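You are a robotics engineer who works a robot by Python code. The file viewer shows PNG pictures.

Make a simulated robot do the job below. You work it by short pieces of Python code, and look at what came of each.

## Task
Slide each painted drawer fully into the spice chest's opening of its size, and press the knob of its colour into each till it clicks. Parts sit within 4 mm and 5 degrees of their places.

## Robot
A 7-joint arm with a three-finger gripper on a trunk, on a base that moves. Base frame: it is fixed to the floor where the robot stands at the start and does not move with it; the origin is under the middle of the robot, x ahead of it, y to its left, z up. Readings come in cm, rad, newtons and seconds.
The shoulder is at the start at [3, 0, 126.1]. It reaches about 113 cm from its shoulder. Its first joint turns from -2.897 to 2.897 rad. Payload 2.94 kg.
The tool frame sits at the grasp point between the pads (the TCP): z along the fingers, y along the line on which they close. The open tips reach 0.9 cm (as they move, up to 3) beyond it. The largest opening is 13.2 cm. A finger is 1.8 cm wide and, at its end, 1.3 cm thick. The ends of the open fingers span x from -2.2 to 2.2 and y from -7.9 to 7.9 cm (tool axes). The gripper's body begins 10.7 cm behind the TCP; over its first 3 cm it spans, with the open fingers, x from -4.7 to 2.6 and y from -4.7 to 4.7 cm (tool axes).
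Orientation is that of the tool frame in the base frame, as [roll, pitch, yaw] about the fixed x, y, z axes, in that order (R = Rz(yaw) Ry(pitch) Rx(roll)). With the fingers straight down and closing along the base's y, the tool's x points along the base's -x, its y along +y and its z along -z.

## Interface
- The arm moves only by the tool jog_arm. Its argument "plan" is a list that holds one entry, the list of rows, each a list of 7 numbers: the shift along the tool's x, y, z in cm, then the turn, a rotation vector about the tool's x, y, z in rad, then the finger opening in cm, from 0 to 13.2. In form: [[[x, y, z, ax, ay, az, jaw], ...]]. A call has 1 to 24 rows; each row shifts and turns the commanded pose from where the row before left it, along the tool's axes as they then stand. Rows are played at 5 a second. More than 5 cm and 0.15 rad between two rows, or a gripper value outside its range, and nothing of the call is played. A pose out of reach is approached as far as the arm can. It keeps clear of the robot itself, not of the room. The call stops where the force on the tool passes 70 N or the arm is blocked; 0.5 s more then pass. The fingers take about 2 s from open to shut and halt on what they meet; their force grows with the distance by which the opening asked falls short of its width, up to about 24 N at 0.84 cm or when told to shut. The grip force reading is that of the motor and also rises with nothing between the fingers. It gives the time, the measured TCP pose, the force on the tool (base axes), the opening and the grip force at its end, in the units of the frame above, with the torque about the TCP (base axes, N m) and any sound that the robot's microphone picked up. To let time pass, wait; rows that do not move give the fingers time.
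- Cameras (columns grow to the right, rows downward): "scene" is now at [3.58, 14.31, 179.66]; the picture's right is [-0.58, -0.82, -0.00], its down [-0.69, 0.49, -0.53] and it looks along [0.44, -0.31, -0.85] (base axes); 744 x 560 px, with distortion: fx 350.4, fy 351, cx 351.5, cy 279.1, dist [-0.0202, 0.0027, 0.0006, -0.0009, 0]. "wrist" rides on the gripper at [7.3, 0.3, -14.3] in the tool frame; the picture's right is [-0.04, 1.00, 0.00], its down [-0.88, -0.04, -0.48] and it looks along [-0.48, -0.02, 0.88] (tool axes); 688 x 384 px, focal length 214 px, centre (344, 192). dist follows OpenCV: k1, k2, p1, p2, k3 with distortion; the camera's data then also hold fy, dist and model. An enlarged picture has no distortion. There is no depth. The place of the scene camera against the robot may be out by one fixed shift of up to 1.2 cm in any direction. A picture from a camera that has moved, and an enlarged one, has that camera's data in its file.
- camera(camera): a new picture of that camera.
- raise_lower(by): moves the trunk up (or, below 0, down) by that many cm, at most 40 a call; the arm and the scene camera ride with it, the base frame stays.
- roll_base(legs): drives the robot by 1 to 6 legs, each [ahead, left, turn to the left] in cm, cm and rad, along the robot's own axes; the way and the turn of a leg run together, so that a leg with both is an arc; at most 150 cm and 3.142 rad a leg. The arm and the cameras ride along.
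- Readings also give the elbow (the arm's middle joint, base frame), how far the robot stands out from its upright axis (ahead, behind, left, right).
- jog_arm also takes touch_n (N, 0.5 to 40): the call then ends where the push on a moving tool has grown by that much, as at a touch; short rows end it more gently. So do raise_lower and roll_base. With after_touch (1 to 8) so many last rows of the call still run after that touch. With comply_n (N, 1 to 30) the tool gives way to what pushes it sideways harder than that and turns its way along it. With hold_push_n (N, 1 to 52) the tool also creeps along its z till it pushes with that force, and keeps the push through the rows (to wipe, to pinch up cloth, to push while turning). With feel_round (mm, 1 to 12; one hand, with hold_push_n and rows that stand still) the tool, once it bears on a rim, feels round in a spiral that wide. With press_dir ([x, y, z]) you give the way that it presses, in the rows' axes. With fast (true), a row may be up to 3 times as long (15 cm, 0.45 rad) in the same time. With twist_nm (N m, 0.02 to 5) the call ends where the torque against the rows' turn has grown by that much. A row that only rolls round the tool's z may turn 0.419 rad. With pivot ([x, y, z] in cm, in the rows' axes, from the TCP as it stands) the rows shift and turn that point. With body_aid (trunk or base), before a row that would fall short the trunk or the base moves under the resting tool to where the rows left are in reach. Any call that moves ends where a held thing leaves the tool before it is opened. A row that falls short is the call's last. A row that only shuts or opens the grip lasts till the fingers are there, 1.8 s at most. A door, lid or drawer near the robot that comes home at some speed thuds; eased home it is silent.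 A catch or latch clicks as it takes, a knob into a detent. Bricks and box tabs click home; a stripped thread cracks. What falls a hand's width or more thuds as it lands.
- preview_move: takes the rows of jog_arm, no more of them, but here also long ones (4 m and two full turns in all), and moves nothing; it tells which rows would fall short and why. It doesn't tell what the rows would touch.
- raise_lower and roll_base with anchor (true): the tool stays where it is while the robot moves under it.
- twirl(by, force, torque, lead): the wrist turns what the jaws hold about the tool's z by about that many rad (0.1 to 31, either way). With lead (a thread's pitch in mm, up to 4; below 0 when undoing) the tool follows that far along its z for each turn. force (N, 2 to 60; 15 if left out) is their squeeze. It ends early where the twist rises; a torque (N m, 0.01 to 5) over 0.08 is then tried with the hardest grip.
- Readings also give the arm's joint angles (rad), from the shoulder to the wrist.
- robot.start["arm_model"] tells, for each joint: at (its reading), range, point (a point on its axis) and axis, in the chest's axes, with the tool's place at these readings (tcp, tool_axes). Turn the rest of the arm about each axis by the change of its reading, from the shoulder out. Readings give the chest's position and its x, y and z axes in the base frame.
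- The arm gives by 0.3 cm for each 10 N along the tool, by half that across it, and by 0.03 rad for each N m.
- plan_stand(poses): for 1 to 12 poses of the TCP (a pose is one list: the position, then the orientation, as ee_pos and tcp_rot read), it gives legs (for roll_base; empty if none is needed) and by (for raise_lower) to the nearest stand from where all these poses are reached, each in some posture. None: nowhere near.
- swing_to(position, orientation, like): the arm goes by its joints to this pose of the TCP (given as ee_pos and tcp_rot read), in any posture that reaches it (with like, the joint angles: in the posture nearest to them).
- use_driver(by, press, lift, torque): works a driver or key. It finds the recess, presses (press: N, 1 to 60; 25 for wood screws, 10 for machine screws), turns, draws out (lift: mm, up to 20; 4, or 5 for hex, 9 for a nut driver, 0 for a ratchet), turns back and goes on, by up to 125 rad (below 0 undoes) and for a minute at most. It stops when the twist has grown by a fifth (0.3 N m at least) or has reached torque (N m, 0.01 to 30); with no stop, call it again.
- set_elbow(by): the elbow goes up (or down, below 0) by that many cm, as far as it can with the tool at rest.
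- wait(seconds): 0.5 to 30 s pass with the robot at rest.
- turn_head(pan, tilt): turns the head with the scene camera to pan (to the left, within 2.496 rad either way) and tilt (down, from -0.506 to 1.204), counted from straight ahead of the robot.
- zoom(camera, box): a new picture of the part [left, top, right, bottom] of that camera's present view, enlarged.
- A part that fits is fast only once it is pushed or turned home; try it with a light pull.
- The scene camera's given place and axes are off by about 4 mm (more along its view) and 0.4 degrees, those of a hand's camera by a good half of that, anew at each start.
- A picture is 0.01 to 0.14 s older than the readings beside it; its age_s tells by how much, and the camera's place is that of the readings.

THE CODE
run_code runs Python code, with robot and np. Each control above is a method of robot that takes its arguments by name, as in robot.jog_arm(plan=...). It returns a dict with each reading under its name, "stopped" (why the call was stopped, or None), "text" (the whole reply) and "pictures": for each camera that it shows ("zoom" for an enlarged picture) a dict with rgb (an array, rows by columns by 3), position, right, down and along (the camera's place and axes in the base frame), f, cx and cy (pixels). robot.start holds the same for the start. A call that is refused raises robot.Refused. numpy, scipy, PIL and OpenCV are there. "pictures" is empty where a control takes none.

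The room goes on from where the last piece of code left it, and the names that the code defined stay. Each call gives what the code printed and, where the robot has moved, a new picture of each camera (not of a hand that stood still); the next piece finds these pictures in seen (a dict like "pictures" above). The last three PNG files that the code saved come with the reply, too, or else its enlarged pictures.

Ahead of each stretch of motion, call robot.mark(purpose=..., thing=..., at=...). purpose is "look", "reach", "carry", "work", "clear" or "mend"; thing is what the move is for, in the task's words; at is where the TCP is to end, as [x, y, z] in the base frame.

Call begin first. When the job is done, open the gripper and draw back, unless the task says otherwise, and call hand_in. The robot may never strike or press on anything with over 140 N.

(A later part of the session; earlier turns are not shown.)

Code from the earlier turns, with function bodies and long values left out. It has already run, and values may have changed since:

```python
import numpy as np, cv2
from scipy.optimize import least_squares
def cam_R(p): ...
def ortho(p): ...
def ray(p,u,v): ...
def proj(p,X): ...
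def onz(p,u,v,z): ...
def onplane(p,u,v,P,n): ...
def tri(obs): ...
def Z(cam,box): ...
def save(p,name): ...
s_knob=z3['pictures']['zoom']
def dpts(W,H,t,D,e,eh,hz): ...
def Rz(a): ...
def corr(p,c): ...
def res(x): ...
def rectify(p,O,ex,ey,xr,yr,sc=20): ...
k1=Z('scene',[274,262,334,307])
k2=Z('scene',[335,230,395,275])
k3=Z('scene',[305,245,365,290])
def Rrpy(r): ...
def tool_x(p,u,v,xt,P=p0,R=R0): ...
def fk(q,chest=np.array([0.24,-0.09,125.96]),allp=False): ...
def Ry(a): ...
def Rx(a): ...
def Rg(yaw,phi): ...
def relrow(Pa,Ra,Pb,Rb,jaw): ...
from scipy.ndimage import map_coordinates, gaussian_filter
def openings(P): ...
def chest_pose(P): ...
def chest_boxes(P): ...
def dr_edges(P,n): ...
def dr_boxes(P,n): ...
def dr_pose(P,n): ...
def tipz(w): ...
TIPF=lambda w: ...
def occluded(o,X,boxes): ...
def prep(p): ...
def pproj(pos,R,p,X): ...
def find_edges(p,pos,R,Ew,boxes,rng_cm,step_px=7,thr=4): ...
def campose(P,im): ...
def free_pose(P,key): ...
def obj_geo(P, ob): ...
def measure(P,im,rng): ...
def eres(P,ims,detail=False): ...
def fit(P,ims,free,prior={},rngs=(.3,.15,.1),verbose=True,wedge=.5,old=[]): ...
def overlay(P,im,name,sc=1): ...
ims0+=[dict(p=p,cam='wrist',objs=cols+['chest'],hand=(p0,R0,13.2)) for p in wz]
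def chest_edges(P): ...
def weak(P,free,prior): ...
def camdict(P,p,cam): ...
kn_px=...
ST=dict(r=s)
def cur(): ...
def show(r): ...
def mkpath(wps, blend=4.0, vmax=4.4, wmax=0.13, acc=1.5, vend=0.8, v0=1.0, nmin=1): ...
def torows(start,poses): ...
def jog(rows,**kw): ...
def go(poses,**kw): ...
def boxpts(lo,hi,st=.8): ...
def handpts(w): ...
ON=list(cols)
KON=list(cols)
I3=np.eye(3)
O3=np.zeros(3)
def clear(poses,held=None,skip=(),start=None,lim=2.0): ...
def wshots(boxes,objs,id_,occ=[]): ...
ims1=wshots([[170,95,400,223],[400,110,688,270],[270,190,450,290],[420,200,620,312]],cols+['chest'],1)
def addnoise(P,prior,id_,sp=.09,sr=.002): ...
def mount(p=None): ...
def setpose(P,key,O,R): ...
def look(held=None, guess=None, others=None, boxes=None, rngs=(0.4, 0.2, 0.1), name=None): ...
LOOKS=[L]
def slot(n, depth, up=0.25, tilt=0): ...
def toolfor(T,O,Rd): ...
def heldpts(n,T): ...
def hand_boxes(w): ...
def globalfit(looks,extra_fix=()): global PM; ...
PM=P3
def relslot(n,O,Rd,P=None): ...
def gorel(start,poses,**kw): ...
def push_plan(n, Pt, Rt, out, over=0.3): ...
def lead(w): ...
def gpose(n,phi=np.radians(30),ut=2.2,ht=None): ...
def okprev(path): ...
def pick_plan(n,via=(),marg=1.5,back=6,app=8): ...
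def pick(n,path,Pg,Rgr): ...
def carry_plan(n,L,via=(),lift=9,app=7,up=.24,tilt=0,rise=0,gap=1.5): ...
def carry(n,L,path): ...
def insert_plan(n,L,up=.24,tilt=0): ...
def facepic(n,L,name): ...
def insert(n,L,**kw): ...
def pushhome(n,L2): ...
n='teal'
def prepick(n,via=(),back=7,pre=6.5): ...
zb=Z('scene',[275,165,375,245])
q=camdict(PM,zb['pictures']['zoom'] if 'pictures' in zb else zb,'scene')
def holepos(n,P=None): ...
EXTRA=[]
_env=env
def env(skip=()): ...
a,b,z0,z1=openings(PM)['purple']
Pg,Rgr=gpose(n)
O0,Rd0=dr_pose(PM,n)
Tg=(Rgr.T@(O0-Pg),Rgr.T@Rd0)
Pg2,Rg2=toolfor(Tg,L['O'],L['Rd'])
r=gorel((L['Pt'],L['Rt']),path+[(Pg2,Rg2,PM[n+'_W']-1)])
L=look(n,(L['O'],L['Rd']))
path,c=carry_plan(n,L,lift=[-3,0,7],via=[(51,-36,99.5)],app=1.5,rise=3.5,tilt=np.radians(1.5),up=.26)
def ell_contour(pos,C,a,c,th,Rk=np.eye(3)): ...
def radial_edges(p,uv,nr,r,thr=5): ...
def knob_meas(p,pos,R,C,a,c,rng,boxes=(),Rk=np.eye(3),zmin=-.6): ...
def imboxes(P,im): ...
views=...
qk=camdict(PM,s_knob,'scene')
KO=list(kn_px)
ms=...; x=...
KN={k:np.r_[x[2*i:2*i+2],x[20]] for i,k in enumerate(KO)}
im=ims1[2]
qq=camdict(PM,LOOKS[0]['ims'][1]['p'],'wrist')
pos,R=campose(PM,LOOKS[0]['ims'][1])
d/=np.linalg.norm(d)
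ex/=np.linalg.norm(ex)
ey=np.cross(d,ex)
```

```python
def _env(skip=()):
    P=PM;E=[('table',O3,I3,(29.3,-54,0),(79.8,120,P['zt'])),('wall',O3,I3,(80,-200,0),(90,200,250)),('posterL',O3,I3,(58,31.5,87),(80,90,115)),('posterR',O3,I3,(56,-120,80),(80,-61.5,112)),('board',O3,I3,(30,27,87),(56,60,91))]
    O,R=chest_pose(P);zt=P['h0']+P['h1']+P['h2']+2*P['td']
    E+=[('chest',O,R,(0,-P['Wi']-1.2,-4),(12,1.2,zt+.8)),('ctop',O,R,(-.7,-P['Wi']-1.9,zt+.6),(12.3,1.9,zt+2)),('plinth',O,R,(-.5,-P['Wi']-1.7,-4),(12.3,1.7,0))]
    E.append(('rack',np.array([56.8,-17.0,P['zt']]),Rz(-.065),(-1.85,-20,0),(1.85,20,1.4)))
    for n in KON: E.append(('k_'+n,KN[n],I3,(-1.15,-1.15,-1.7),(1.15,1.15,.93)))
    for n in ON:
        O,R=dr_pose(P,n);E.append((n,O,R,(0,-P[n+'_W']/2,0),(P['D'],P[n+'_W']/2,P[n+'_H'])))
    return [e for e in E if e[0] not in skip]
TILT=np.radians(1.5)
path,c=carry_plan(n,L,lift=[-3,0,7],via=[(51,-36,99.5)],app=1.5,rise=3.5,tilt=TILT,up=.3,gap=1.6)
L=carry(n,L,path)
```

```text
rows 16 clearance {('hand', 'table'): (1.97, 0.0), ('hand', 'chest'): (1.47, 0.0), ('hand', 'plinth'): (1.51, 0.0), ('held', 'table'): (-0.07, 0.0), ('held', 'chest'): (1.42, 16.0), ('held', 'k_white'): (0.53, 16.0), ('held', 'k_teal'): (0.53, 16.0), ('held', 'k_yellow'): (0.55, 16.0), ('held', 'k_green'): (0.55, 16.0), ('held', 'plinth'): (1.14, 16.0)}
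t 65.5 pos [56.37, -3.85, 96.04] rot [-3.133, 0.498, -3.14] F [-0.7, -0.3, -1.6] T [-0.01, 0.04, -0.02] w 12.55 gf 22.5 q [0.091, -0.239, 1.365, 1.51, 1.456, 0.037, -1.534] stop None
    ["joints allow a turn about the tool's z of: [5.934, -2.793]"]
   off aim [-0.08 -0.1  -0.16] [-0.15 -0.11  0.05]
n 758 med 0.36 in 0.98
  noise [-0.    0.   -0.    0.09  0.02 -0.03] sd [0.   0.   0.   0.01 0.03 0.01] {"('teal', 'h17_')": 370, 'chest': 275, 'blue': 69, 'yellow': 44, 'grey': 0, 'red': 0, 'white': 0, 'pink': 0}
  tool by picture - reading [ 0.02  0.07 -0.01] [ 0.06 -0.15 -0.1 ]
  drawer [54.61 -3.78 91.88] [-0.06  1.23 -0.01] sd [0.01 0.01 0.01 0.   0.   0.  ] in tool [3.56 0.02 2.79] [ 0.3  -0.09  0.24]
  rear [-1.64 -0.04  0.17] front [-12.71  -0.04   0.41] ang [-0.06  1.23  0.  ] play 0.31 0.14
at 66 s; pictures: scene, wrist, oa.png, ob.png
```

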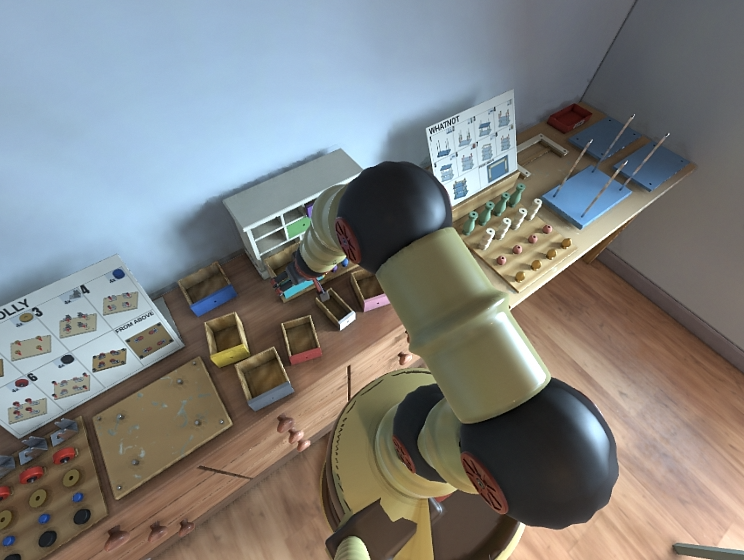

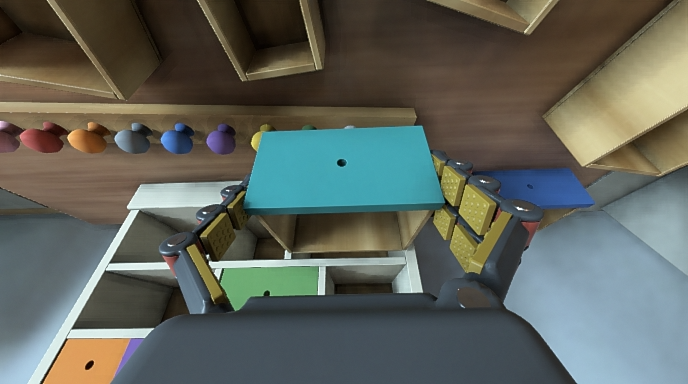

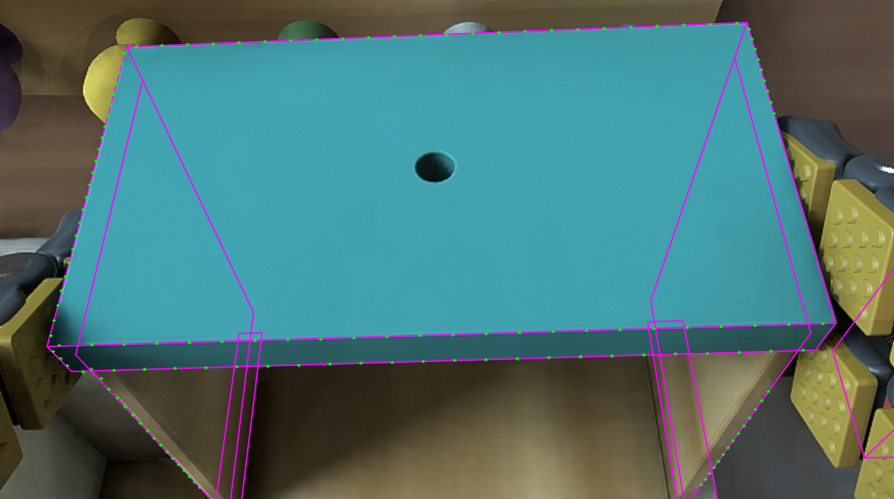

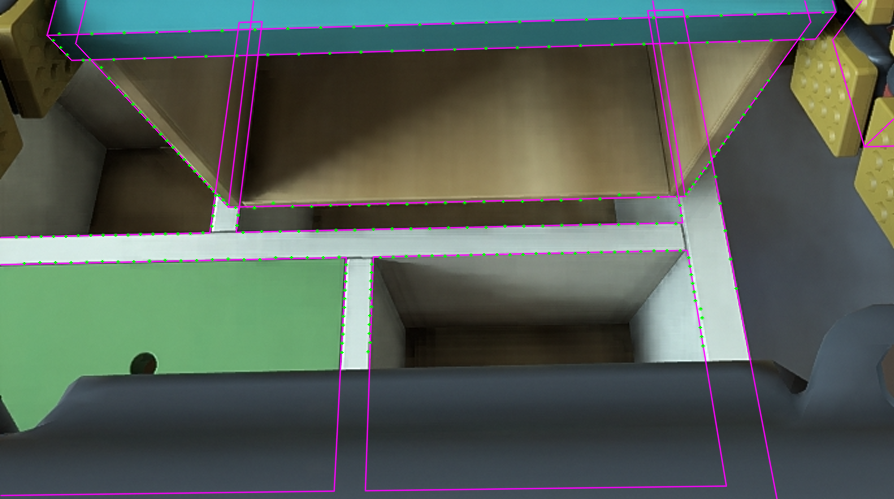

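```python
OFF=1.4
def pushpose(n,x,j,y=OFF):
    Oc,Rc=chest_pose(PM);a,b,z0,z1=openings(PM)[n];H=PM[n+'_H'];Rp=Rg(PM['cyaw'],np.radians(30))
    hc=2.0 if H<4.5 else (2.6 if H<6 else 3.6)
    return Oc+Rc@np.array([x,(a+b)/2+y,z0+hc])-Rp@lead(j),Rp
def pushrows(n,x0,j,over):
    xs=list(np.linspace(x0,-.5,int(np.ceil((-x0-.5)/.5))+1)[1:])+list(np.arange(-.28,over+.01,.145))
    return [(*pushpose(n,x,j),j) for x in xs]
def push_plan(n,Pt,Rt,out,over=.3):
    W=PM[n+'_W'];j1=min(13.2,W+.9);j2=max(1.5,j1-5);x0=-out-.8
    B,Rp=pushpose(n,x0,j1,j1/2+.65);C,_=pushpose(n,x0,j2)
    seg1=[(Pt,Rt,j1)]+mkpath([(Pt,Rt,j1),(B,Rp,j1)],vmax=2.5,v0=1.2,vend=1.2)
    for f,fj in((.15,.5),(.45,.9),(.8,1),(1,1)):
        seg1.append((B*(1-f)+C*f-np.array([.5,0,0])*np.sin(np.pi*f),Rp,j1+(j2-j1)*fj))
    return seg1,pushrows(n,x0,j2,over)
_slot=slot
def insert_plan(n,L,up=.24,tilt=0,by=.04):
    T=L['T'];j=ST['jaw'];W=PM[n+'_W'];b=np.array([0,by,0])
    uf=(T[1].T@(lead(W)-T[0]))[0];dep=PM['D']-uf-.35
    def tf(d,u,t=0):
        O,Rd=slot(n,d,u,t);return toolfor(T,O+b,Rd)
    wps=[(L['Pt'],L['Rt'],j),(*tf(-.55,up,tilt),j,.3),(*tf(2.8,up*.9,tilt*.8),j,.5),(*tf(dep-1.2,up*.8),j,.5),(*tf(dep,.08),j)]
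    return mkpath(wps,vmax=.9,v0=.5,vend=.4,acc=.4),dep
path,dep=insert_plan(n,L,tilt=TILT);clear(path,held=heldpts(n,L['T']),skip=('chest',),lim=1);assert okprev(path)
L2=insert(n,L,tilt=TILT);L3=pushhome(n,L2)
```

```text
rows 10 clearance {('held', 'plinth'): (0.08, 9.0), ('held', 'k_yellow'): (0.46, 0.0), ('held', 'k_white'): (0.43, 0.0), ('held', 'k_green'): (0.43, 0.0), ('held', 'k_teal'): (0.43, 0.0)}
t 69.1 pos [64.08, -3.65, 95.58] rot [-3.132, 0.518, 3.141] F [-0.6, -0.5, -2.5] T [-0.03, 0.04, 0.0] w 12.55 gf 23.4 q [0.073, 0.031, 1.168, 1.415, 1.415, 0.03, -1.48] stop None
    ["joints allow a turn about the tool's z of: [5.934, -2.793]"]
n 729 med 0.34 in 0.91
  noise [-0.   -0.   -0.   -0.02 -0.07 -0.13] sd [0.   0.   0.   0.01 0.03 0.01] {"('teal', 'h18_')": 272, 'chest': 345, 'blue': 112, 'yellow': 0, 'grey': 0, 'red': 0, 'white': 0, 'pink': 0}
  tool by picture - reading [ 0.01 -0.01  0.15] [ 0.16 -0.06  0.07]
  drawer [62.4  -3.65 91.54] [-0.09  0.23 -0.07] sd [0.01 0.01 0.01 0.   0.   0.  ] in tool [3.54 0.03 2.79] [ 0.23 -0.04  0.16]
  rear [6.15 0.09 0.03] front [-4.92  0.1   0.07] ang [-0.09  0.23 -0.06] play 0.31 0.14
rows 25 clearance {('hand', 'chest'): (-0.0, 24.0), ('hand', 'k_teal'): (0.77, 5.3)}
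t 71.8 pos [58.05, -7.1, 96.37] rot [-3.14, 0.526, -3.133] F [0.0, -0.1, -0.2] T [-0.01, 0.0, 0.0] w 8.22 gf 0.0 q [0.173, -0.234, 1.398, 1.435, 1.351, 0.091, -1.508] stop None
    ["joints allow a turn about the tool's z of: [5.934, -2.269]"]
t 75.7 pos [63.76, -7.07, 96.18] rot [-3.139, 0.52, -3.136] F [-1.5, -0.1, -0.1] T [0.01, 0.05, 0.06] w 8.15 gf 0.1 q [0.148, 0.024, 1.164, 1.415, 1.299, 0.075, -1.429] stop stopped in row 16: the force on the tool changed by as much as was asked; the commanded pose now lies on the row's line, as far along as the tool got
    ["joints allow a turn about the tool's z of: [5.934, -2.618]", "stopped in row 16: the force on the tool changed by as much as was asked; the commanded pose now lies on the row's line, as far along as the tool got"]
n 584 med 0.77 in 0.93
  noise [-0.    0.    0.   -0.1   0.05 -0.04] sd [0.   0.   0.   0.01 0.02 0.01] {'chest': 427, 'blue': 157, 'yellow': 0, 'grey': 0, 'red': 0, 'white': 0, 'pink': 0}
  tool by picture - reading [ 0.07 -0.01  0.12] [-0.08  0.09 -0.22]
  lead past face 0.01
at 76 s; pictures: scene, wrist, face.png
```

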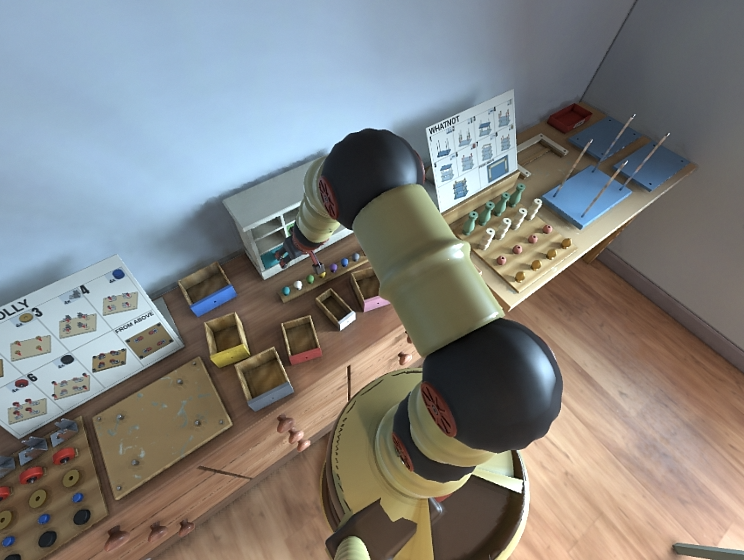

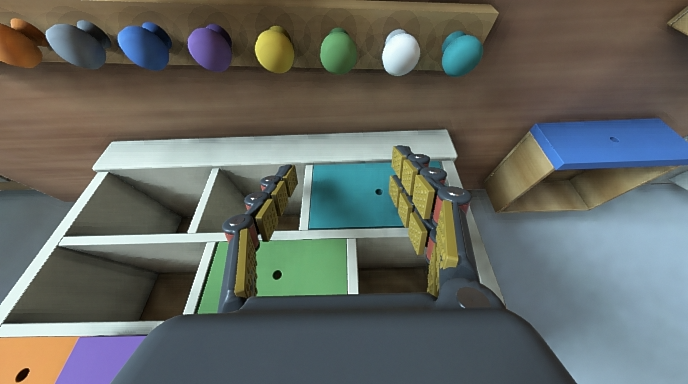

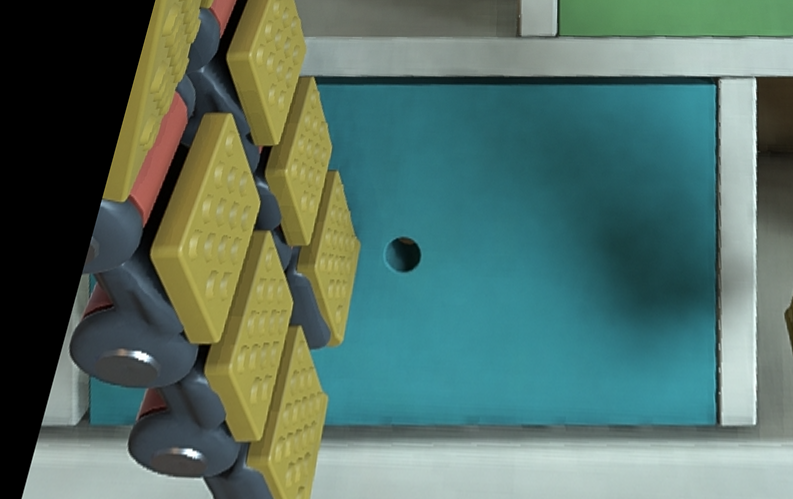

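```python
P,R=cur();j=ST['jaw']
C,Rp=pushpose('purple',-2.7,j)
path=mkpath([(P,R,j),(P+[-4.5,0,.3],R,j,3),(C+[-2,0,0],Rp,j,2.5),(C,Rp,j)],v0=.5,vend=.7)
clear(path,start=(P,R,j));assert okprev(path)
seg2=pushrows('purple',-2.7,j,.3)
robot.mark(purpose='mend',thing='purple drawer',at=[float(v) for v in seg2[-1][0]])
r=go(path);assert not r['stopped']
r=gorel(cur(),seg2,touch_n=6)
L3=look();print('  lead past face',round((L3['Pt']+L3['Rt']@lead(ST['jaw']))[0]-PM['cx'],2))
facepic('purple',L3,'face.png');EXTRA.clear()
```

```text
rows 9 clearance {('hand', 'chest'): (0.37, 0.0), ('hand', 'purple_out'): (0.2, 9.0)}
t 78.7 pos [60.98, -21.69, 109.04] rot [3.136, 0.524, 3.131] F [-0.2, 0.6, -0.2] T [-0.01, 0.03, -0.04] w 8.22 gf 0.1 q [0.454, 0.07, 0.686, 1.709, 0.855, 0.295, -1.223] stop None
    ["joints allow a turn about the tool's z of: [4.538, -2.094]"]
   off aim [-0.13 -0.    0.16] [ 0.28 -0.02 -0.43]
t 81.5 pos [63.82, -21.72, 108.69] rot [3.14, 0.522, -3.13] F [-2.5, -0.2, -0.4] T [-0.02, 0.02, 0.11] w 8.22 gf 0.0 q [0.435, 0.155, 0.639, 1.655, 0.812, 0.302, -1.182] stop stopped in row 10: the force on the tool changed by as much as was asked; the commanded pose now lies on the row's line, as far along as the tool got
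    ["joints allow a turn about the tool's z of: [4.363, -2.094]", "stopped in row 10: the force on the tool changed by as much as was asked; the commanded pose now lies on the row's line, as far along as the tool got"]
n 661 med 0.5 in 0.98
  noise [ 0.   -0.   -0.    0.06  0.01 -0.14] sd [0.   0.   0.   0.01 0.02 0.01] {'chest': 644, 'blue': 17, 'yellow': 0, 'grey': 0, 'red': 0, 'white': 0, 'pink': 0}
  tool by picture - reading [ 0.02 -0.1   0.07] [-0.02 -0.   -0.06]
  lead past face -0.04
at 81 s; pictures: scene, wrist, face.png
```

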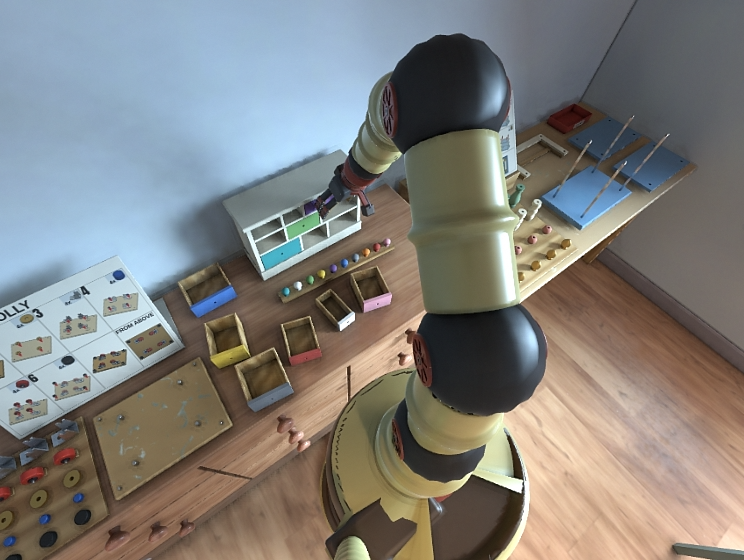

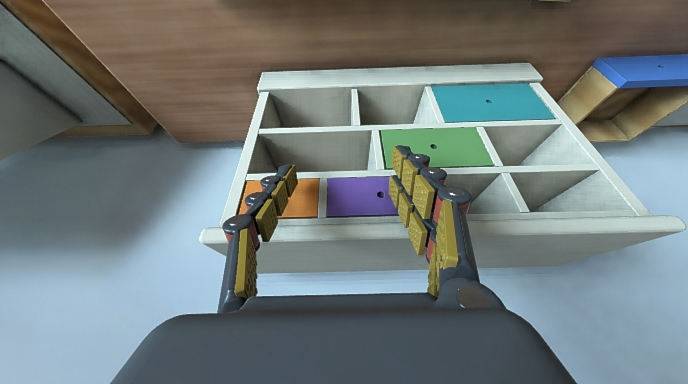

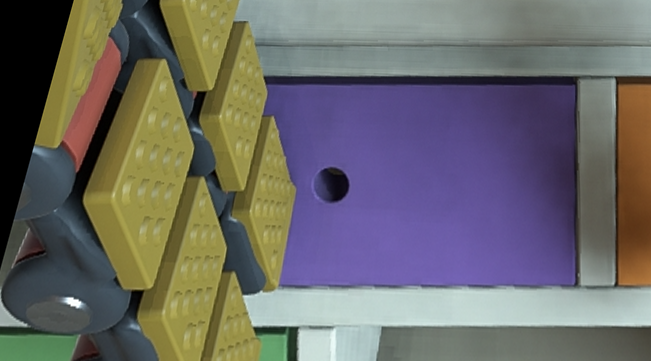

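```python
def pick_plan(n,via=(),marg=1.5,back=5,app=9):
    P,R=cur();Pg,Rgr=gpose(n);jo=min(13.2,PM[n+'_W']+marg);j=ST['jaw']
    wps=[(P,R,j),(P+[-back,0,.3],R,j,3.2)]+[(np.array(v,float),Rgr,jo,8) for v in via]+[(Pg-Rgr[:,2]*app,Rgr,jo,3.5),(Pg,Rgr,jo)]
    path=mkpath(wps,vend=.5,acc=1.3,v0=.5)
    c=clear(path,start=(P,R,j))
    assert all(v[0]>.4 or v[1]==0 for v in c.values())
    return path,Pg,Rgr
n='pink'
path,Pg,Rgr=pick_plan(n,via=[(39,-19.5,104.5)])
L=pick(n,path,Pg,Rgr)
path,c=carry_plan(n,L)
assert all(v[0]>.5 for k,v in c.items() if k[1]!='table')
L=carry(n,L,path)
```

```text
rows 13 clearance {('hand', 'chest'): (0.34, 0.0), ('hand', 'ctop'): (1.05, 0.0), ('hand', 'pink'): (0.75, 13.0), ('hand', 'white'): (0.8, 13.0), ('hand', 'table'): (1.51, 13.0)}
t 85.4 pos [40.35, -18.72, 92.08] rot [-3.136, 0.527, 2.882] F [-1.1, 0.0, 0.2] T [-0.11, -0.04, -0.06] w 8.61 gf 24.2 q [0.56, -0.585, 1.653, 1.689, 2.292, 0.192, -2.56] stop None
    ["joints allow a turn about the tool's z of: [6.109, -0.524]"]
   off aim [0.18 0.44 0.15] [-0.32 -0.12 -0.66]
n 645 med 0.42 in 0.89
  noise [ 0.    0.   -0.    0.09 -0.18 -0.11] sd [0.   0.   0.   0.01 0.01 0.02] {"('pink', 'h21_')": 253, 'chest': 84, 'blue': 109, 'yellow': 0, 'grey': 0, 'red': 43, 'white': 156}
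  tool by picture - reading [ 0.02  0.06 -0.03] [-0.03 -0.04 -0.12]
  drawer [ 39.9  -18.74  87.11] [  0.2    0.03 -15.25] sd [0.03 0.01 0.02 0.   0.   0.  ] in tool [ 2.87 -0.17  4.05] [ 0.49  0.3  -0.09]
rows 11 clearance {('hand', 'table'): (1.32, 0.0), ('hand', 'white'): (1.05, 0.0), ('held', 'table'): (-0.33, 0.0), ('held', 'chest'): (1.5, 11.0)}
t 88.7 pos [55.22, -1.52, 104.35] rot [-3.135, 0.529, 3.141] F [0.5, -0.3, -0.4] T [0.04, 0.07, 0.03] w 8.61 gf 24.1 q [0.042, -0.216, 1.011, 1.826, 2.136, 0.019, -2.173] stop None
    ["joints allow a turn about the tool's z of: [5.76, -2.793]"]
   off aim [ 0.05 -0.   -0.06] [ 0.16 -0.01 -0.3 ]
n 1004 med 0.34 in 0.95
  noise [ 0.    0.   -0.   -0.09 -0.1  -0.12] sd [0.   0.   0.   0.01 0.03 0.01] {"('pink', 'h22_')": 344, 'chest': 516, 'blue': 144, 'yellow': 0, 'grey': 0, 'red': 0, 'white': 0}
  tool by picture - reading [-0.03 -0.12  0.13] [ 0.06 -0.17  0.  ]
  drawer [54.31 -1.6  99.84] [ 0.12 -0.32 -0.29] sd [0.02 0.01 0.01 0.   0.   0.  ] in tool [3.11 0.06 3.55] [ 0.39  0.16 -0.07]
  rear [-1.93  0.08  0.67] front [-13.     0.13   0.61] ang [ 0.12 -0.32 -0.27] play 0.35 0.18
at 89 s; pictures: scene, wrist, oa.png, ob.png
```

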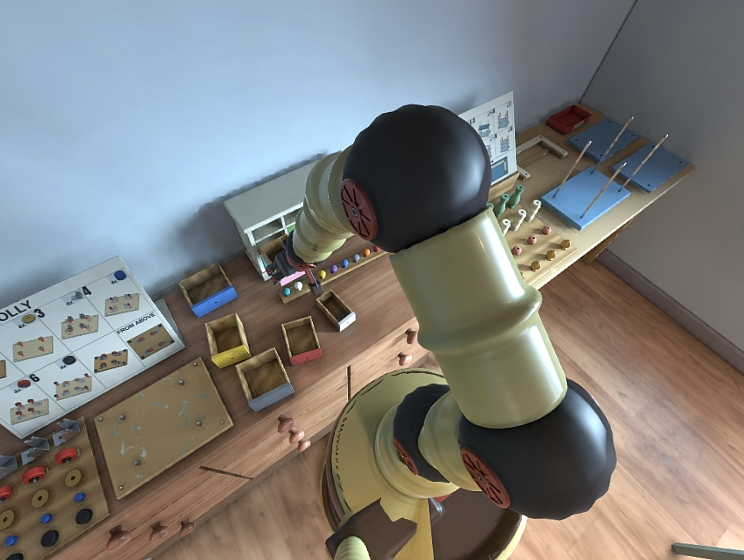

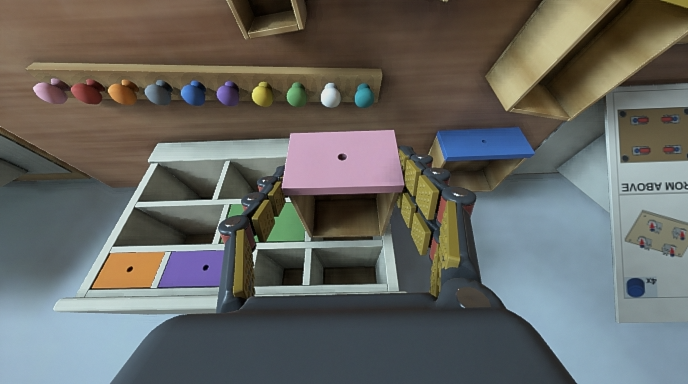

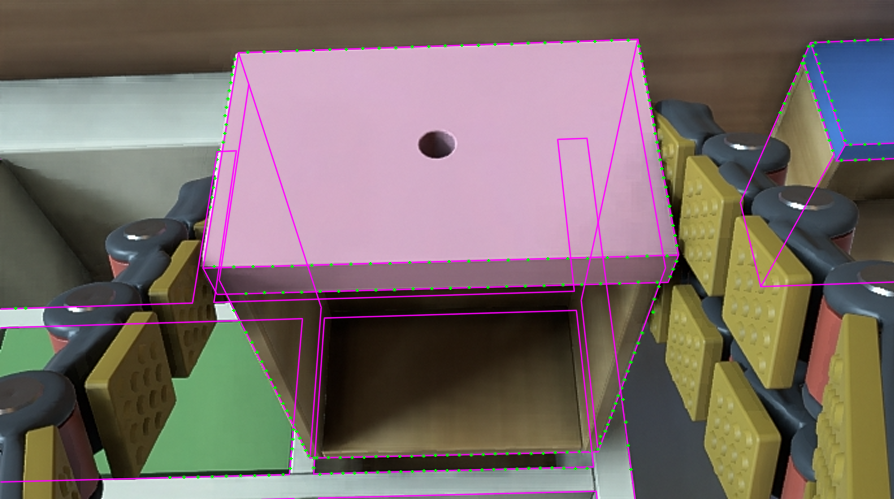

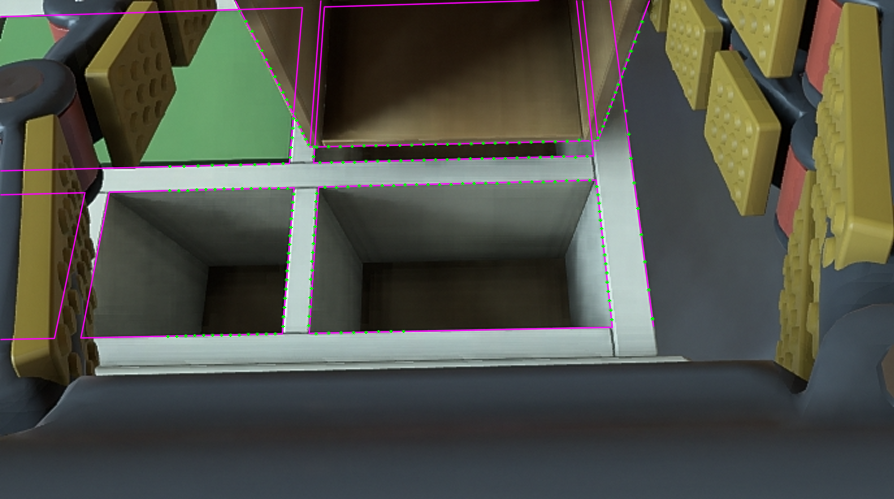

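```python
LOOKS.pop(-2)
L=look(n,(L['O'],L['Rd']),rngs=(.25,.12,.1));rear,fr=relslot(n,L['O'],L['Rd'])
assert abs(L['T'][0][1])<.12
L2=insert(n,L,by=0.0);L3=pushhome(n,L2)
```

```text
n 1010 med 0.35 in 0.96
  noise [ 0.    0.   -0.   -0.09 -0.1  -0.12] sd [0.   0.   0.   0.01 0.03 0.01] {"('pink', 'h23_')": 344, 'chest': 522, 'blue': 144, 'yellow': 0, 'grey': 0, 'red': 0, 'white': 0}
  tool by picture - reading [-0.03 -0.12  0.12] [ 0.06 -0.17 -0.  ]
  drawer [54.31 -1.6  99.84] [ 0.12 -0.32 -0.28] sd [0.02 0.01 0.01 0.   0.   0.  ] in tool [3.11 0.05 3.55] [ 0.39  0.16 -0.06]
  rear [-1.93  0.08  0.67] front [-13.     0.13   0.61] ang [ 0.12 -0.32 -0.27] play 0.35 0.18
t 92.4 pos [63.43, -1.8, 103.74] rot [-3.136, 0.528, -3.136] F [0.2, 2.3, 0.6] T [-0.03, 0.0, 0.07] w 8.61 gf 23.6 q [0.042, 0.138, 0.693, 1.792, 2.061, 0.021, -2.103] stop None
    ["joints allow a turn about the tool's z of: [5.76, -2.793]"]
n 1027 med 0.49 in 0.91
  noise [-0.    0.    0.    0.06 -0.1  -0.1 ] sd [0.   0.   0.   0.01 0.01 0.01] {"('pink', 'h24_')": 227, 'chest': 712, 'blue': 88, 'yellow': 0, 'grey': 0, 'red': 0, 'white': 0}
  tool by picture - reading [-0.07 -0.03  0.12] [-0.08  0.11  0.03]
  drawer [62.41 -1.83 99.29] [ 0.07 -0.45  0.11] sd [0.01 0.01 0.01 0.   0.   0.  ] in tool [3.12 0.03 3.47] [ 0.42 -0.31 -0.09]
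  rear [ 6.17 -0.08  0.16] front [-4.91 -0.1   0.07] ang [ 0.07 -0.45  0.12] play 0.35 0.18
rows 25 clearance {('hand', 'chest'): (-0.0, 24.0)}
t 95.3 pos [57.94, -3.15, 103.31] rot [-3.139, 0.522, 3.141] F [-0.9, -0.8, 0.0] T [0.02, -0.04, 0.03] w 4.33 gf 0.0 q [0.075, -0.084, 0.932, 1.787, 2.023, 0.038, -2.089] stop None
    ["joints allow a turn about the tool's z of: [5.934, -2.793]"]
t 99.1 pos [63.74, -3.24, 103.16] rot [3.14, 0.517, -3.139] F [-1.5, -0.4, -0.4] T [-0.03, 0.03, -0.01] w 4.33 gf 0.0 q [0.072, 0.185, 0.642, 1.81, 1.955, 0.04, -2.018] stop stopped in row 16: the force on the tool changed by as much as was asked; the commanded pose now lies on the row's line, as far along as the tool got
    ["joints allow a turn about the tool's z of: [5.934, -2.793]", "stopped in row 16: the force on the tool changed by as much as was asked; the commanded pose now lies on the row's line, as far along as the tool got"]
n 771 med 0.67 in 0.9
  noise [ 0.    0.   -0.    0.04 -0.05  0.01] sd [0.   0.   0.   0.01 0.02 0.01] {'chest': 661, 'blue': 110, 'yellow': 0, 'grey': 0, 'red': 0, 'white': 0}
  tool by picture - reading [-0.15  0.03  0.06] [-0.06  0.   -0.14]
  lead past face -0.09
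at 99 s; pictures: scene, wrist, face.png
```

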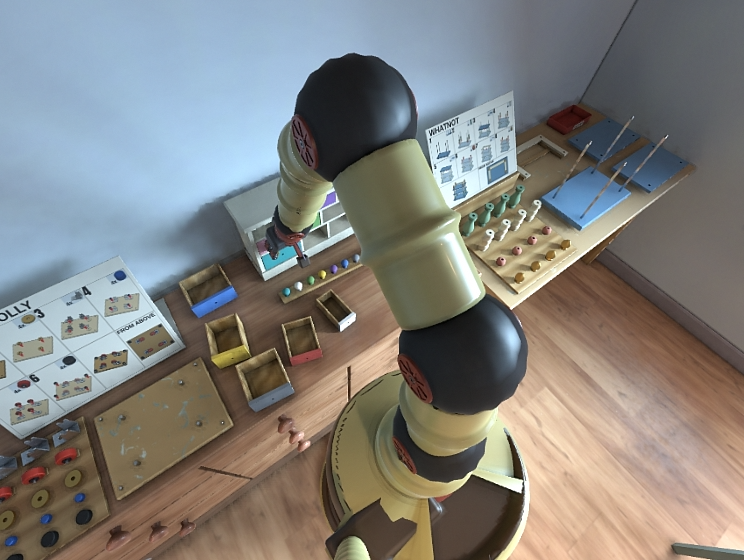

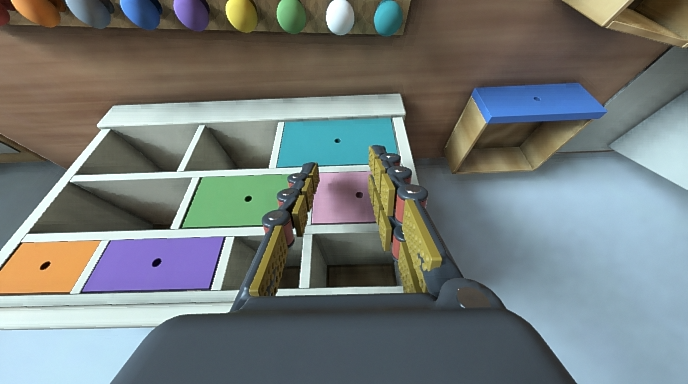

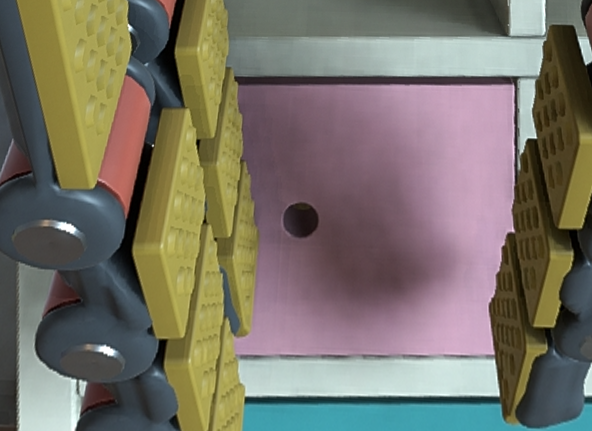

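```python
def pick(n,path,Pg,Rgr):
    assert okprev(path)
    robot.mark(purpose='reach',thing=n+' drawer',at=[float(v) for v in Pg])
    r=go(path+[(Pg,Rgr,PM[n+'_W']-1.0)])
    assert not r['stopped'] and abs(r['grip_width']-PM[n+'_W'])<.5
    ON.remove(n);P,R=cur();O,Rd=dr_pose(PM,n);O=O-R[:,1]*((O-P)@R[:,1]);Rd=Rz(np.arctan2(-R[0,1],R[1,1]))
    L=look(n,(O,Rd));assert abs(L['T'][0][1])<.12 and abs(L['O'][2]-PM['zt'])<.25
    LOOKS.append(L);return L
n='white'
path,Pg,Rgr=pick_plan(n,via=[(39,-8,103)],marg=2.4)
print(okprev(path))
for k in ('grey','red','yellow'):
    Pk,Rk=gpose(k);print(k,robot.preview_move(plan=[[relrow(*cur(),Pk-Rk[:,2]*10,Rk,10),relrow(Pk-Rk[:,2]*10,Rk,Pk,Rk,10)]])['text'])
```

```text
rows 13 clearance {('hand', 'chest'): (0.23, 0.0), ('hand', 'white'): (1.2, 13.0), ('hand', 'table'): (0.91, 13.0)}
True
grey every row is in reach
red every row is in reach
yellow every row is in reach
at 99 s; pictures: scene, wrist
```

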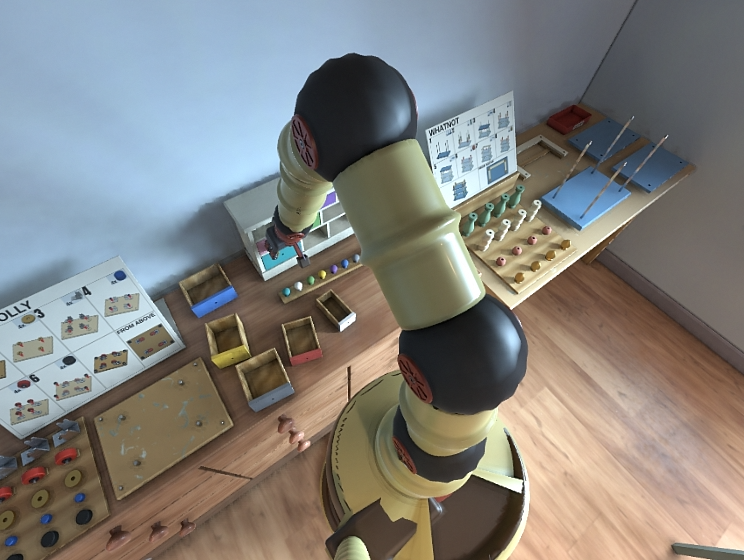

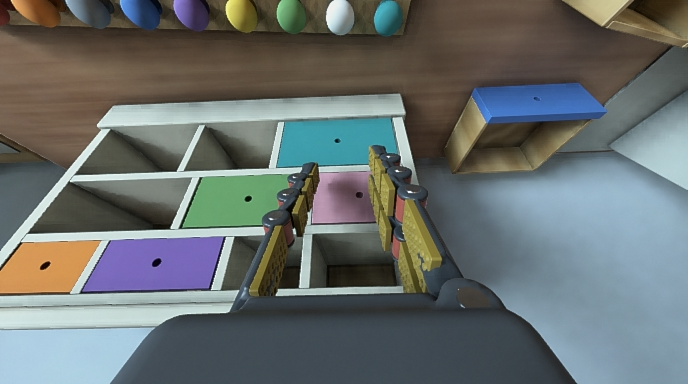

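```python
L=pick(n,path,Pg,Rgr)
path,c=carry_plan(n,L)
assert all(v[0]>.5 for k,v in c.items() if k[1]!='table')
L=carry(n,L,path)
```

```text
t 103.1 pos [40.44, -8.54, 91.64] rot [-3.142, 0.529, -3.04] F [-0.7, 0.2, 0.4] T [0.02, -0.01, 0.01] w 5.57 gf 23.4 q [0.398, -0.564, 1.618, 1.787, 2.183, 0.3, -2.646] stop None
    ["joints allow a turn about the tool's z of: [6.283, -0.349]"]
   off aim [ 0.04  0.03 -0.09] [ 0.05 -0.31 -0.08]
n 703 med 0.55 in 0.88
  noise [ 0.   -0.   -0.    0.02  0.   -0.02] sd [0.   0.   0.   0.02 0.01 0.01] {"('white', 'h26_')": 259, 'chest': 44, 'blue': 15, 'yellow': 178, 'grey': 46, 'red': 161}
  tool by picture - reading [-0.05 -0.07 -0.07] [-0.03  0.01  0.05]
  drawer [39.49 -8.71 87.5 ] [-0.07  0.9   5.76] sd [0.03 0.02 0.02 0.   0.   0.  ] in tool [ 2.83 -0.    3.06] [-0.02  1.19 -0.12]
rows 10 clearance {('hand', 'table'): (0.61, 0.0), ('held', 'table'): (-0.03, 0.0), ('held', 'ctop'): (0.97, 10.0), ('held', 'chest'): (1.5, 10.0)}
t 105.6 pos [55.45, -9.54, 109.9] rot [-3.14, 0.542, -3.141] F [0.4, 0.7, -0.1] T [0.0, 0.03, -0.02] w 5.57 gf 24.3 q [0.246, 0.051, 0.435, 2.136, 1.676, 0.127, -1.89] stop None
    ["joints allow a turn about the tool's z of: [5.236, -2.443]"]
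   off aim [-0.13  0.09 -0.04] [-0.1   0.14 -0.12]
n 914 med 0.45 in 0.94
  noise [ 0.    0.    0.   -0.08  0.06 -0.  ] sd [0.   0.   0.   0.02 0.03 0.01] {"('white', 'h27_')": 262, 'chest': 578, 'blue': 74, 'yellow': 0, 'grey': 0, 'red': 0}
  tool by picture - reading [-0.01 -0.08  0.12] [-0.01 -0.05  0.04]
  drawer [ 54.72  -9.61 105.89] [ 0.1  -0.81  0.35] sd [0.03 0.01 0.02 0.   0.   0.  ] in tool [2.76 0.01 3.16] [0.19 0.3  0.32]
  rear [-1.53  0.09  0.43] front [-12.6    0.02   0.28] ang [ 0.1  -0.81  0.36] play 0.35 0.2
at 106 s; pictures: scene, wrist, oa.png, ob.png
```

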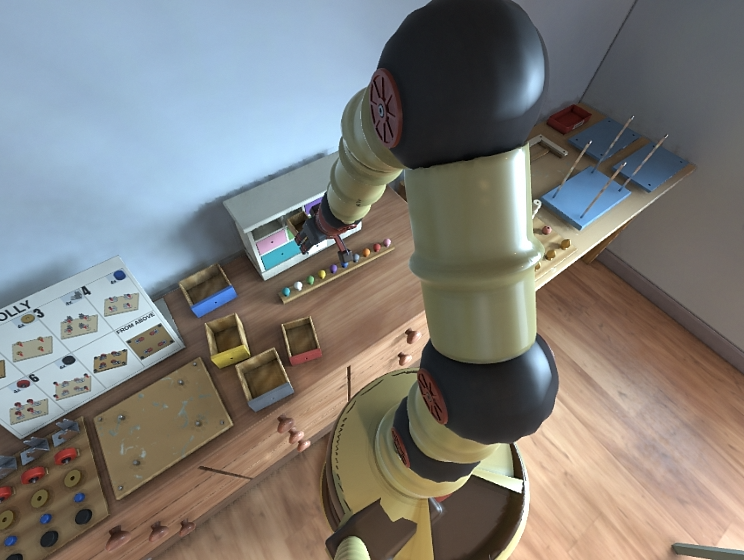

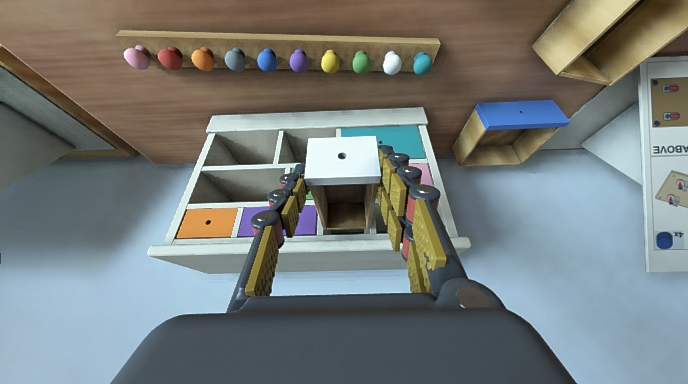

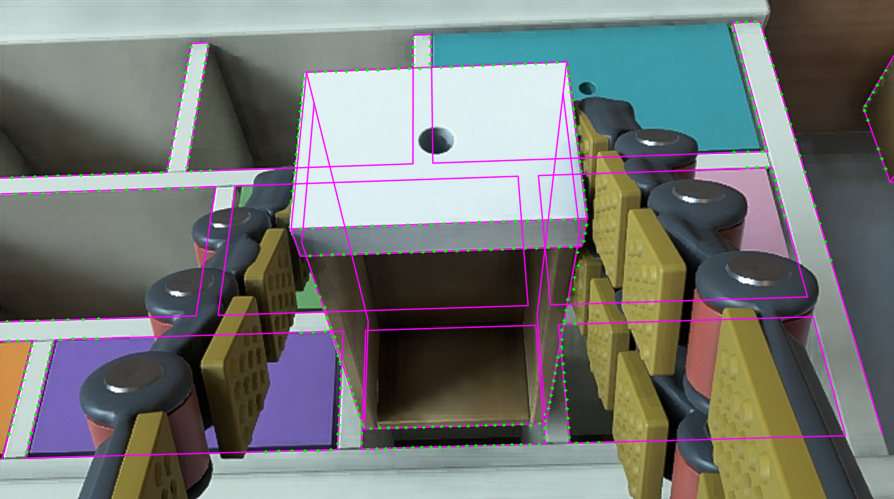

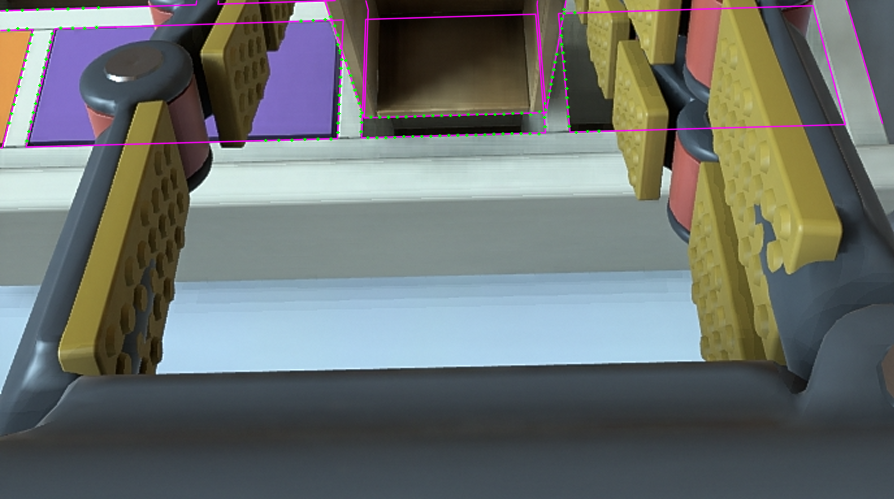

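```python
L2=insert(n,L,by=0.03);L3=pushhome(n,L2)
n='grey'
path,Pg,Rgr=pick_plan(n,via=[(35,15,106)],marg=2.2,app=10)
print(okprev(path));print(np.array([p[0] for p in path]))
```

```text
t 110.0 pos [63.49, -9.42, 109.92] rot [-3.138, 0.528, 3.135] F [-0.2, 0.1, -0.2] T [-0.01, 0.04, -0.01] w 5.57 gf 22.9 q [0.199, 0.443, -0.059, 2.201, 1.241, 0.099, -1.405] stop None
    ["joints allow a turn about the tool's z of: [4.363, -2.443]"]
n 745 med 0.4 in 0.98
  noise [ 0.    0.   -0.    0.15  0.08  0.05] sd [0.   0.   0.   0.02 0.02 0.01] {"('white', 'h28_')": 159, 'chest': 552, 'blue': 34, 'yellow': 0, 'grey': 0, 'red': 0}
  tool by picture - reading [-0.13 -0.08 -0.02] [-0.02 -0.09 -0.09]
  drawer [ 62.5   -9.51 105.84] [-0.26 -0.75 -0.7 ] sd [0.02 0.01 0.02 0.   0.   0.01] in tool [ 2.78 -0.01  3.07] [-0.06 -0.41 -0.13]
  rear [ 6.26 -0.01  0.37] front [-4.81  0.12  0.23] ang [-0.26 -0.75 -0.69] play 0.35 0.2
rows 25 clearance {('hand', 'chest'): (-0.0, 24.0), ('hand', 'ctop'): (0.71, 24.0)}
t 113.1 pos [58.04, -9.58, 108.83] rot [-3.14, 0.524, -3.133] F [-0.5, -0.2, 0.0] T [0.01, 0.0, 0.01] w 1.51 gf 0.1 q [0.232, 0.199, 0.302, 2.138, 1.684, 0.119, -1.894] stop None
    ["joints allow a turn about the tool's z of: [5.061, -2.443]"]
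t 117.0 pos [63.66, -9.64, 108.97] rot [-3.138, 0.519, -3.141] F [-1.7, -0.3, -0.3] T [-0.01, 0.03, 0.01] w 1.51 gf 0.0 q [0.204, 0.475, -0.068, 2.19, 1.288, 0.103, -1.464] stop stopped in row 16: the force on the tool changed by as much as was asked; the commanded pose now lies on the row's line, as far along as the tool got
    ["joints allow a turn about the tool's z of: [4.538, -2.443]", "stopped in row 16: the force on the tool changed by as much as was asked; the commanded pose now lies on the row's line, as far along as the tool got"]
n 717 med 0.44 in 0.98
  noise [ 0.    0.   -0.   -0.01 -0.06 -0.02] sd [0.   0.   0.   0.02 0.01 0.01] {'chest': 678, 'blue': 39, 'yellow': 0, 'grey': 0, 'red': 0}
  tool by picture - reading [ 0.   -0.11  0.02] [ 0.06 -0.1  -0.01]
  lead past face -0.11
rows 17 clearance {('hand', 'chest'): (0.41, 0.0), ('hand', 'ctop'): (0.96, 0.0), ('hand', 'grey'): (1.1, 17.0), ('hand', 'board'): (0.55, 17.0)}
True
[[ 63.17  -9.64 109.  ]
 [ 61.41  -9.63 109.1 ]
 [ 58.48  -8.87 109.13]
 [ 55.24  -6.08 108.8 ]
 [ 52.26  -2.97 108.39]
 [ 49.28   0.13 107.97]
 [ 46.3    3.23 107.56]
 [ 43.32   6.33 107.15]
 [ 40.34   9.43 106.74]
 [ 37.33  12.46 106.12]
 [ 34.26  15.26 104.95]
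 [ 31.24  17.52 102.87]
 [ 29.94  18.92  99.28]
 [ 31.53  18.81  96.12]
 [ 32.79  18.65  93.93]
 [ 33.54  18.56  92.62]
 [ 33.78  18.53  92.19]]
at 117 s; pictures: scene, wrist, face.png
```

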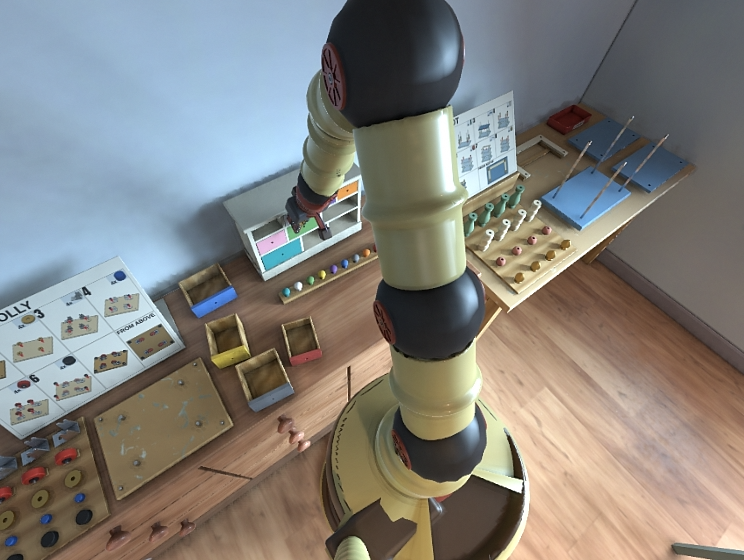

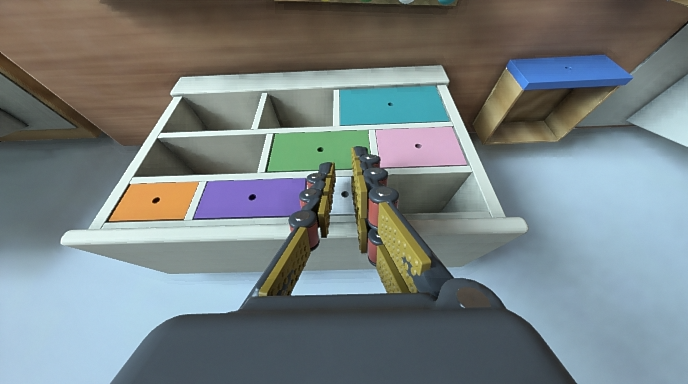

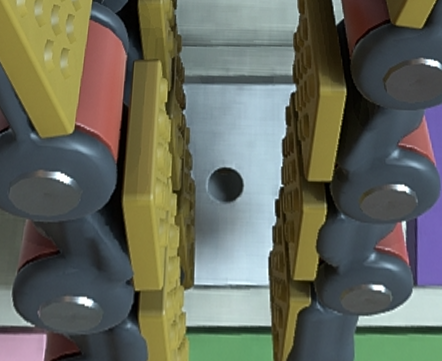

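```python
L=pick(n,path,Pg,Rgr)
path,c=carry_plan(n,L,lift=[0,0,8.5],via=[(41,0,101)],app=2.5,rise=3.5,tilt=TILT,up=.36,gap=1.6)
assert all(v[0]>.45 or v[1]==0 for k,v in c.items() if k[1]!='table')
L=carry(n,L,path)
```

```text
t 122.0 pos [34.04, 18.71, 92.22] rot [3.138, 0.529, 3.015] F [-0.9, -0.9, 4.2] T [-0.03, -0.05, -0.02] w 10.59 gf 24.2 q [-0.857, -0.576, 1.627, 1.759, 1.602, -0.433, -0.689] stop None
    ["joints allow a turn about the tool's z of: [3.665, -3.142]"]
   off aim [0.26 0.18 0.03] [ 0.14 -0.33 -0.2 ]
n 809 med 0.35 in 0.94
  noise [-0.   -0.    0.   -0.04  0.03 -0.02] sd [0.   0.   0.   0.03 0.01 0.01] {"('grey', 'h30_')": 362, 'chest': 20, 'blue': 104, 'yellow': 177, 'red': 146}
  tool by picture - reading [-0.1  -0.03 -0.04] [0.05 0.05 0.02]
  drawer [32.59 18.85 87.47] [ 0.16 -0.01 -6.95] sd [0.02 0.02 0.01 0.   0.   0.  ] in tool [ 3.55 -0.02  3.39] [-0.06  0.25  0.18]
rows 17 clearance {('hand', 'table'): (1.94, 0.0), ('hand', 'board'): (1.16, 0.0), ('held', 'table'): (0.06, 0.0), ('held', 'k_blue'): (0.85, 17.0), ('held', 'k_grey'): (0.63, 17.0), ('held', 'k_red'): (0.65, 17.0), ('held', 'k_orange'): (0.63, 17.0), ('held', 'chest'): (1.42, 17.0), ('held', 'plinth'): (1.16, 17.0)}
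t 126.6 pos [56.14, -25.96, 96.65] rot [3.141, 0.501, 3.137] F [0.3, 0.4, -1.4] T [0.01, 0.07, 0.04] w 10.59 gf 24.0 q [0.574, -0.136, 1.395, 1.246, 0.93, 0.332, -1.415] stop None
    ["joints allow a turn about the tool's z of: [5.411, -1.745]"]
   off aim [ 0.02 -0.02 -0.15] [-0.02  0.05 -0.05]
n 689 med 0.41 in 0.96
  noise [-0.    0.   -0.    0.06  0.07 -0.09] sd [0.   0.   0.   0.02 0.03 0.03] {"('grey', 'h31_')": 345, 'chest': 272, 'blue': 72, 'yellow': 0, 'red': 0}
  tool by picture - reading [-0.11  0.06  0.09] [-0.01  0.12 -0.17]
  drawer [ 54.57 -25.91  92.04] [0.13 1.7  0.04] sd [0.03 0.01 0.02 0.   0.   0.  ] in tool [ 3.52 -0.03  3.43] [0.1  0.28 0.46]
  rear [-1.67  0.05  0.24] front [-12.74   0.04   0.57] ang [0.13 1.7  0.06] play 0.33 0.15
at 127 s; pictures: scene, wrist, oa.png, ob.png
```

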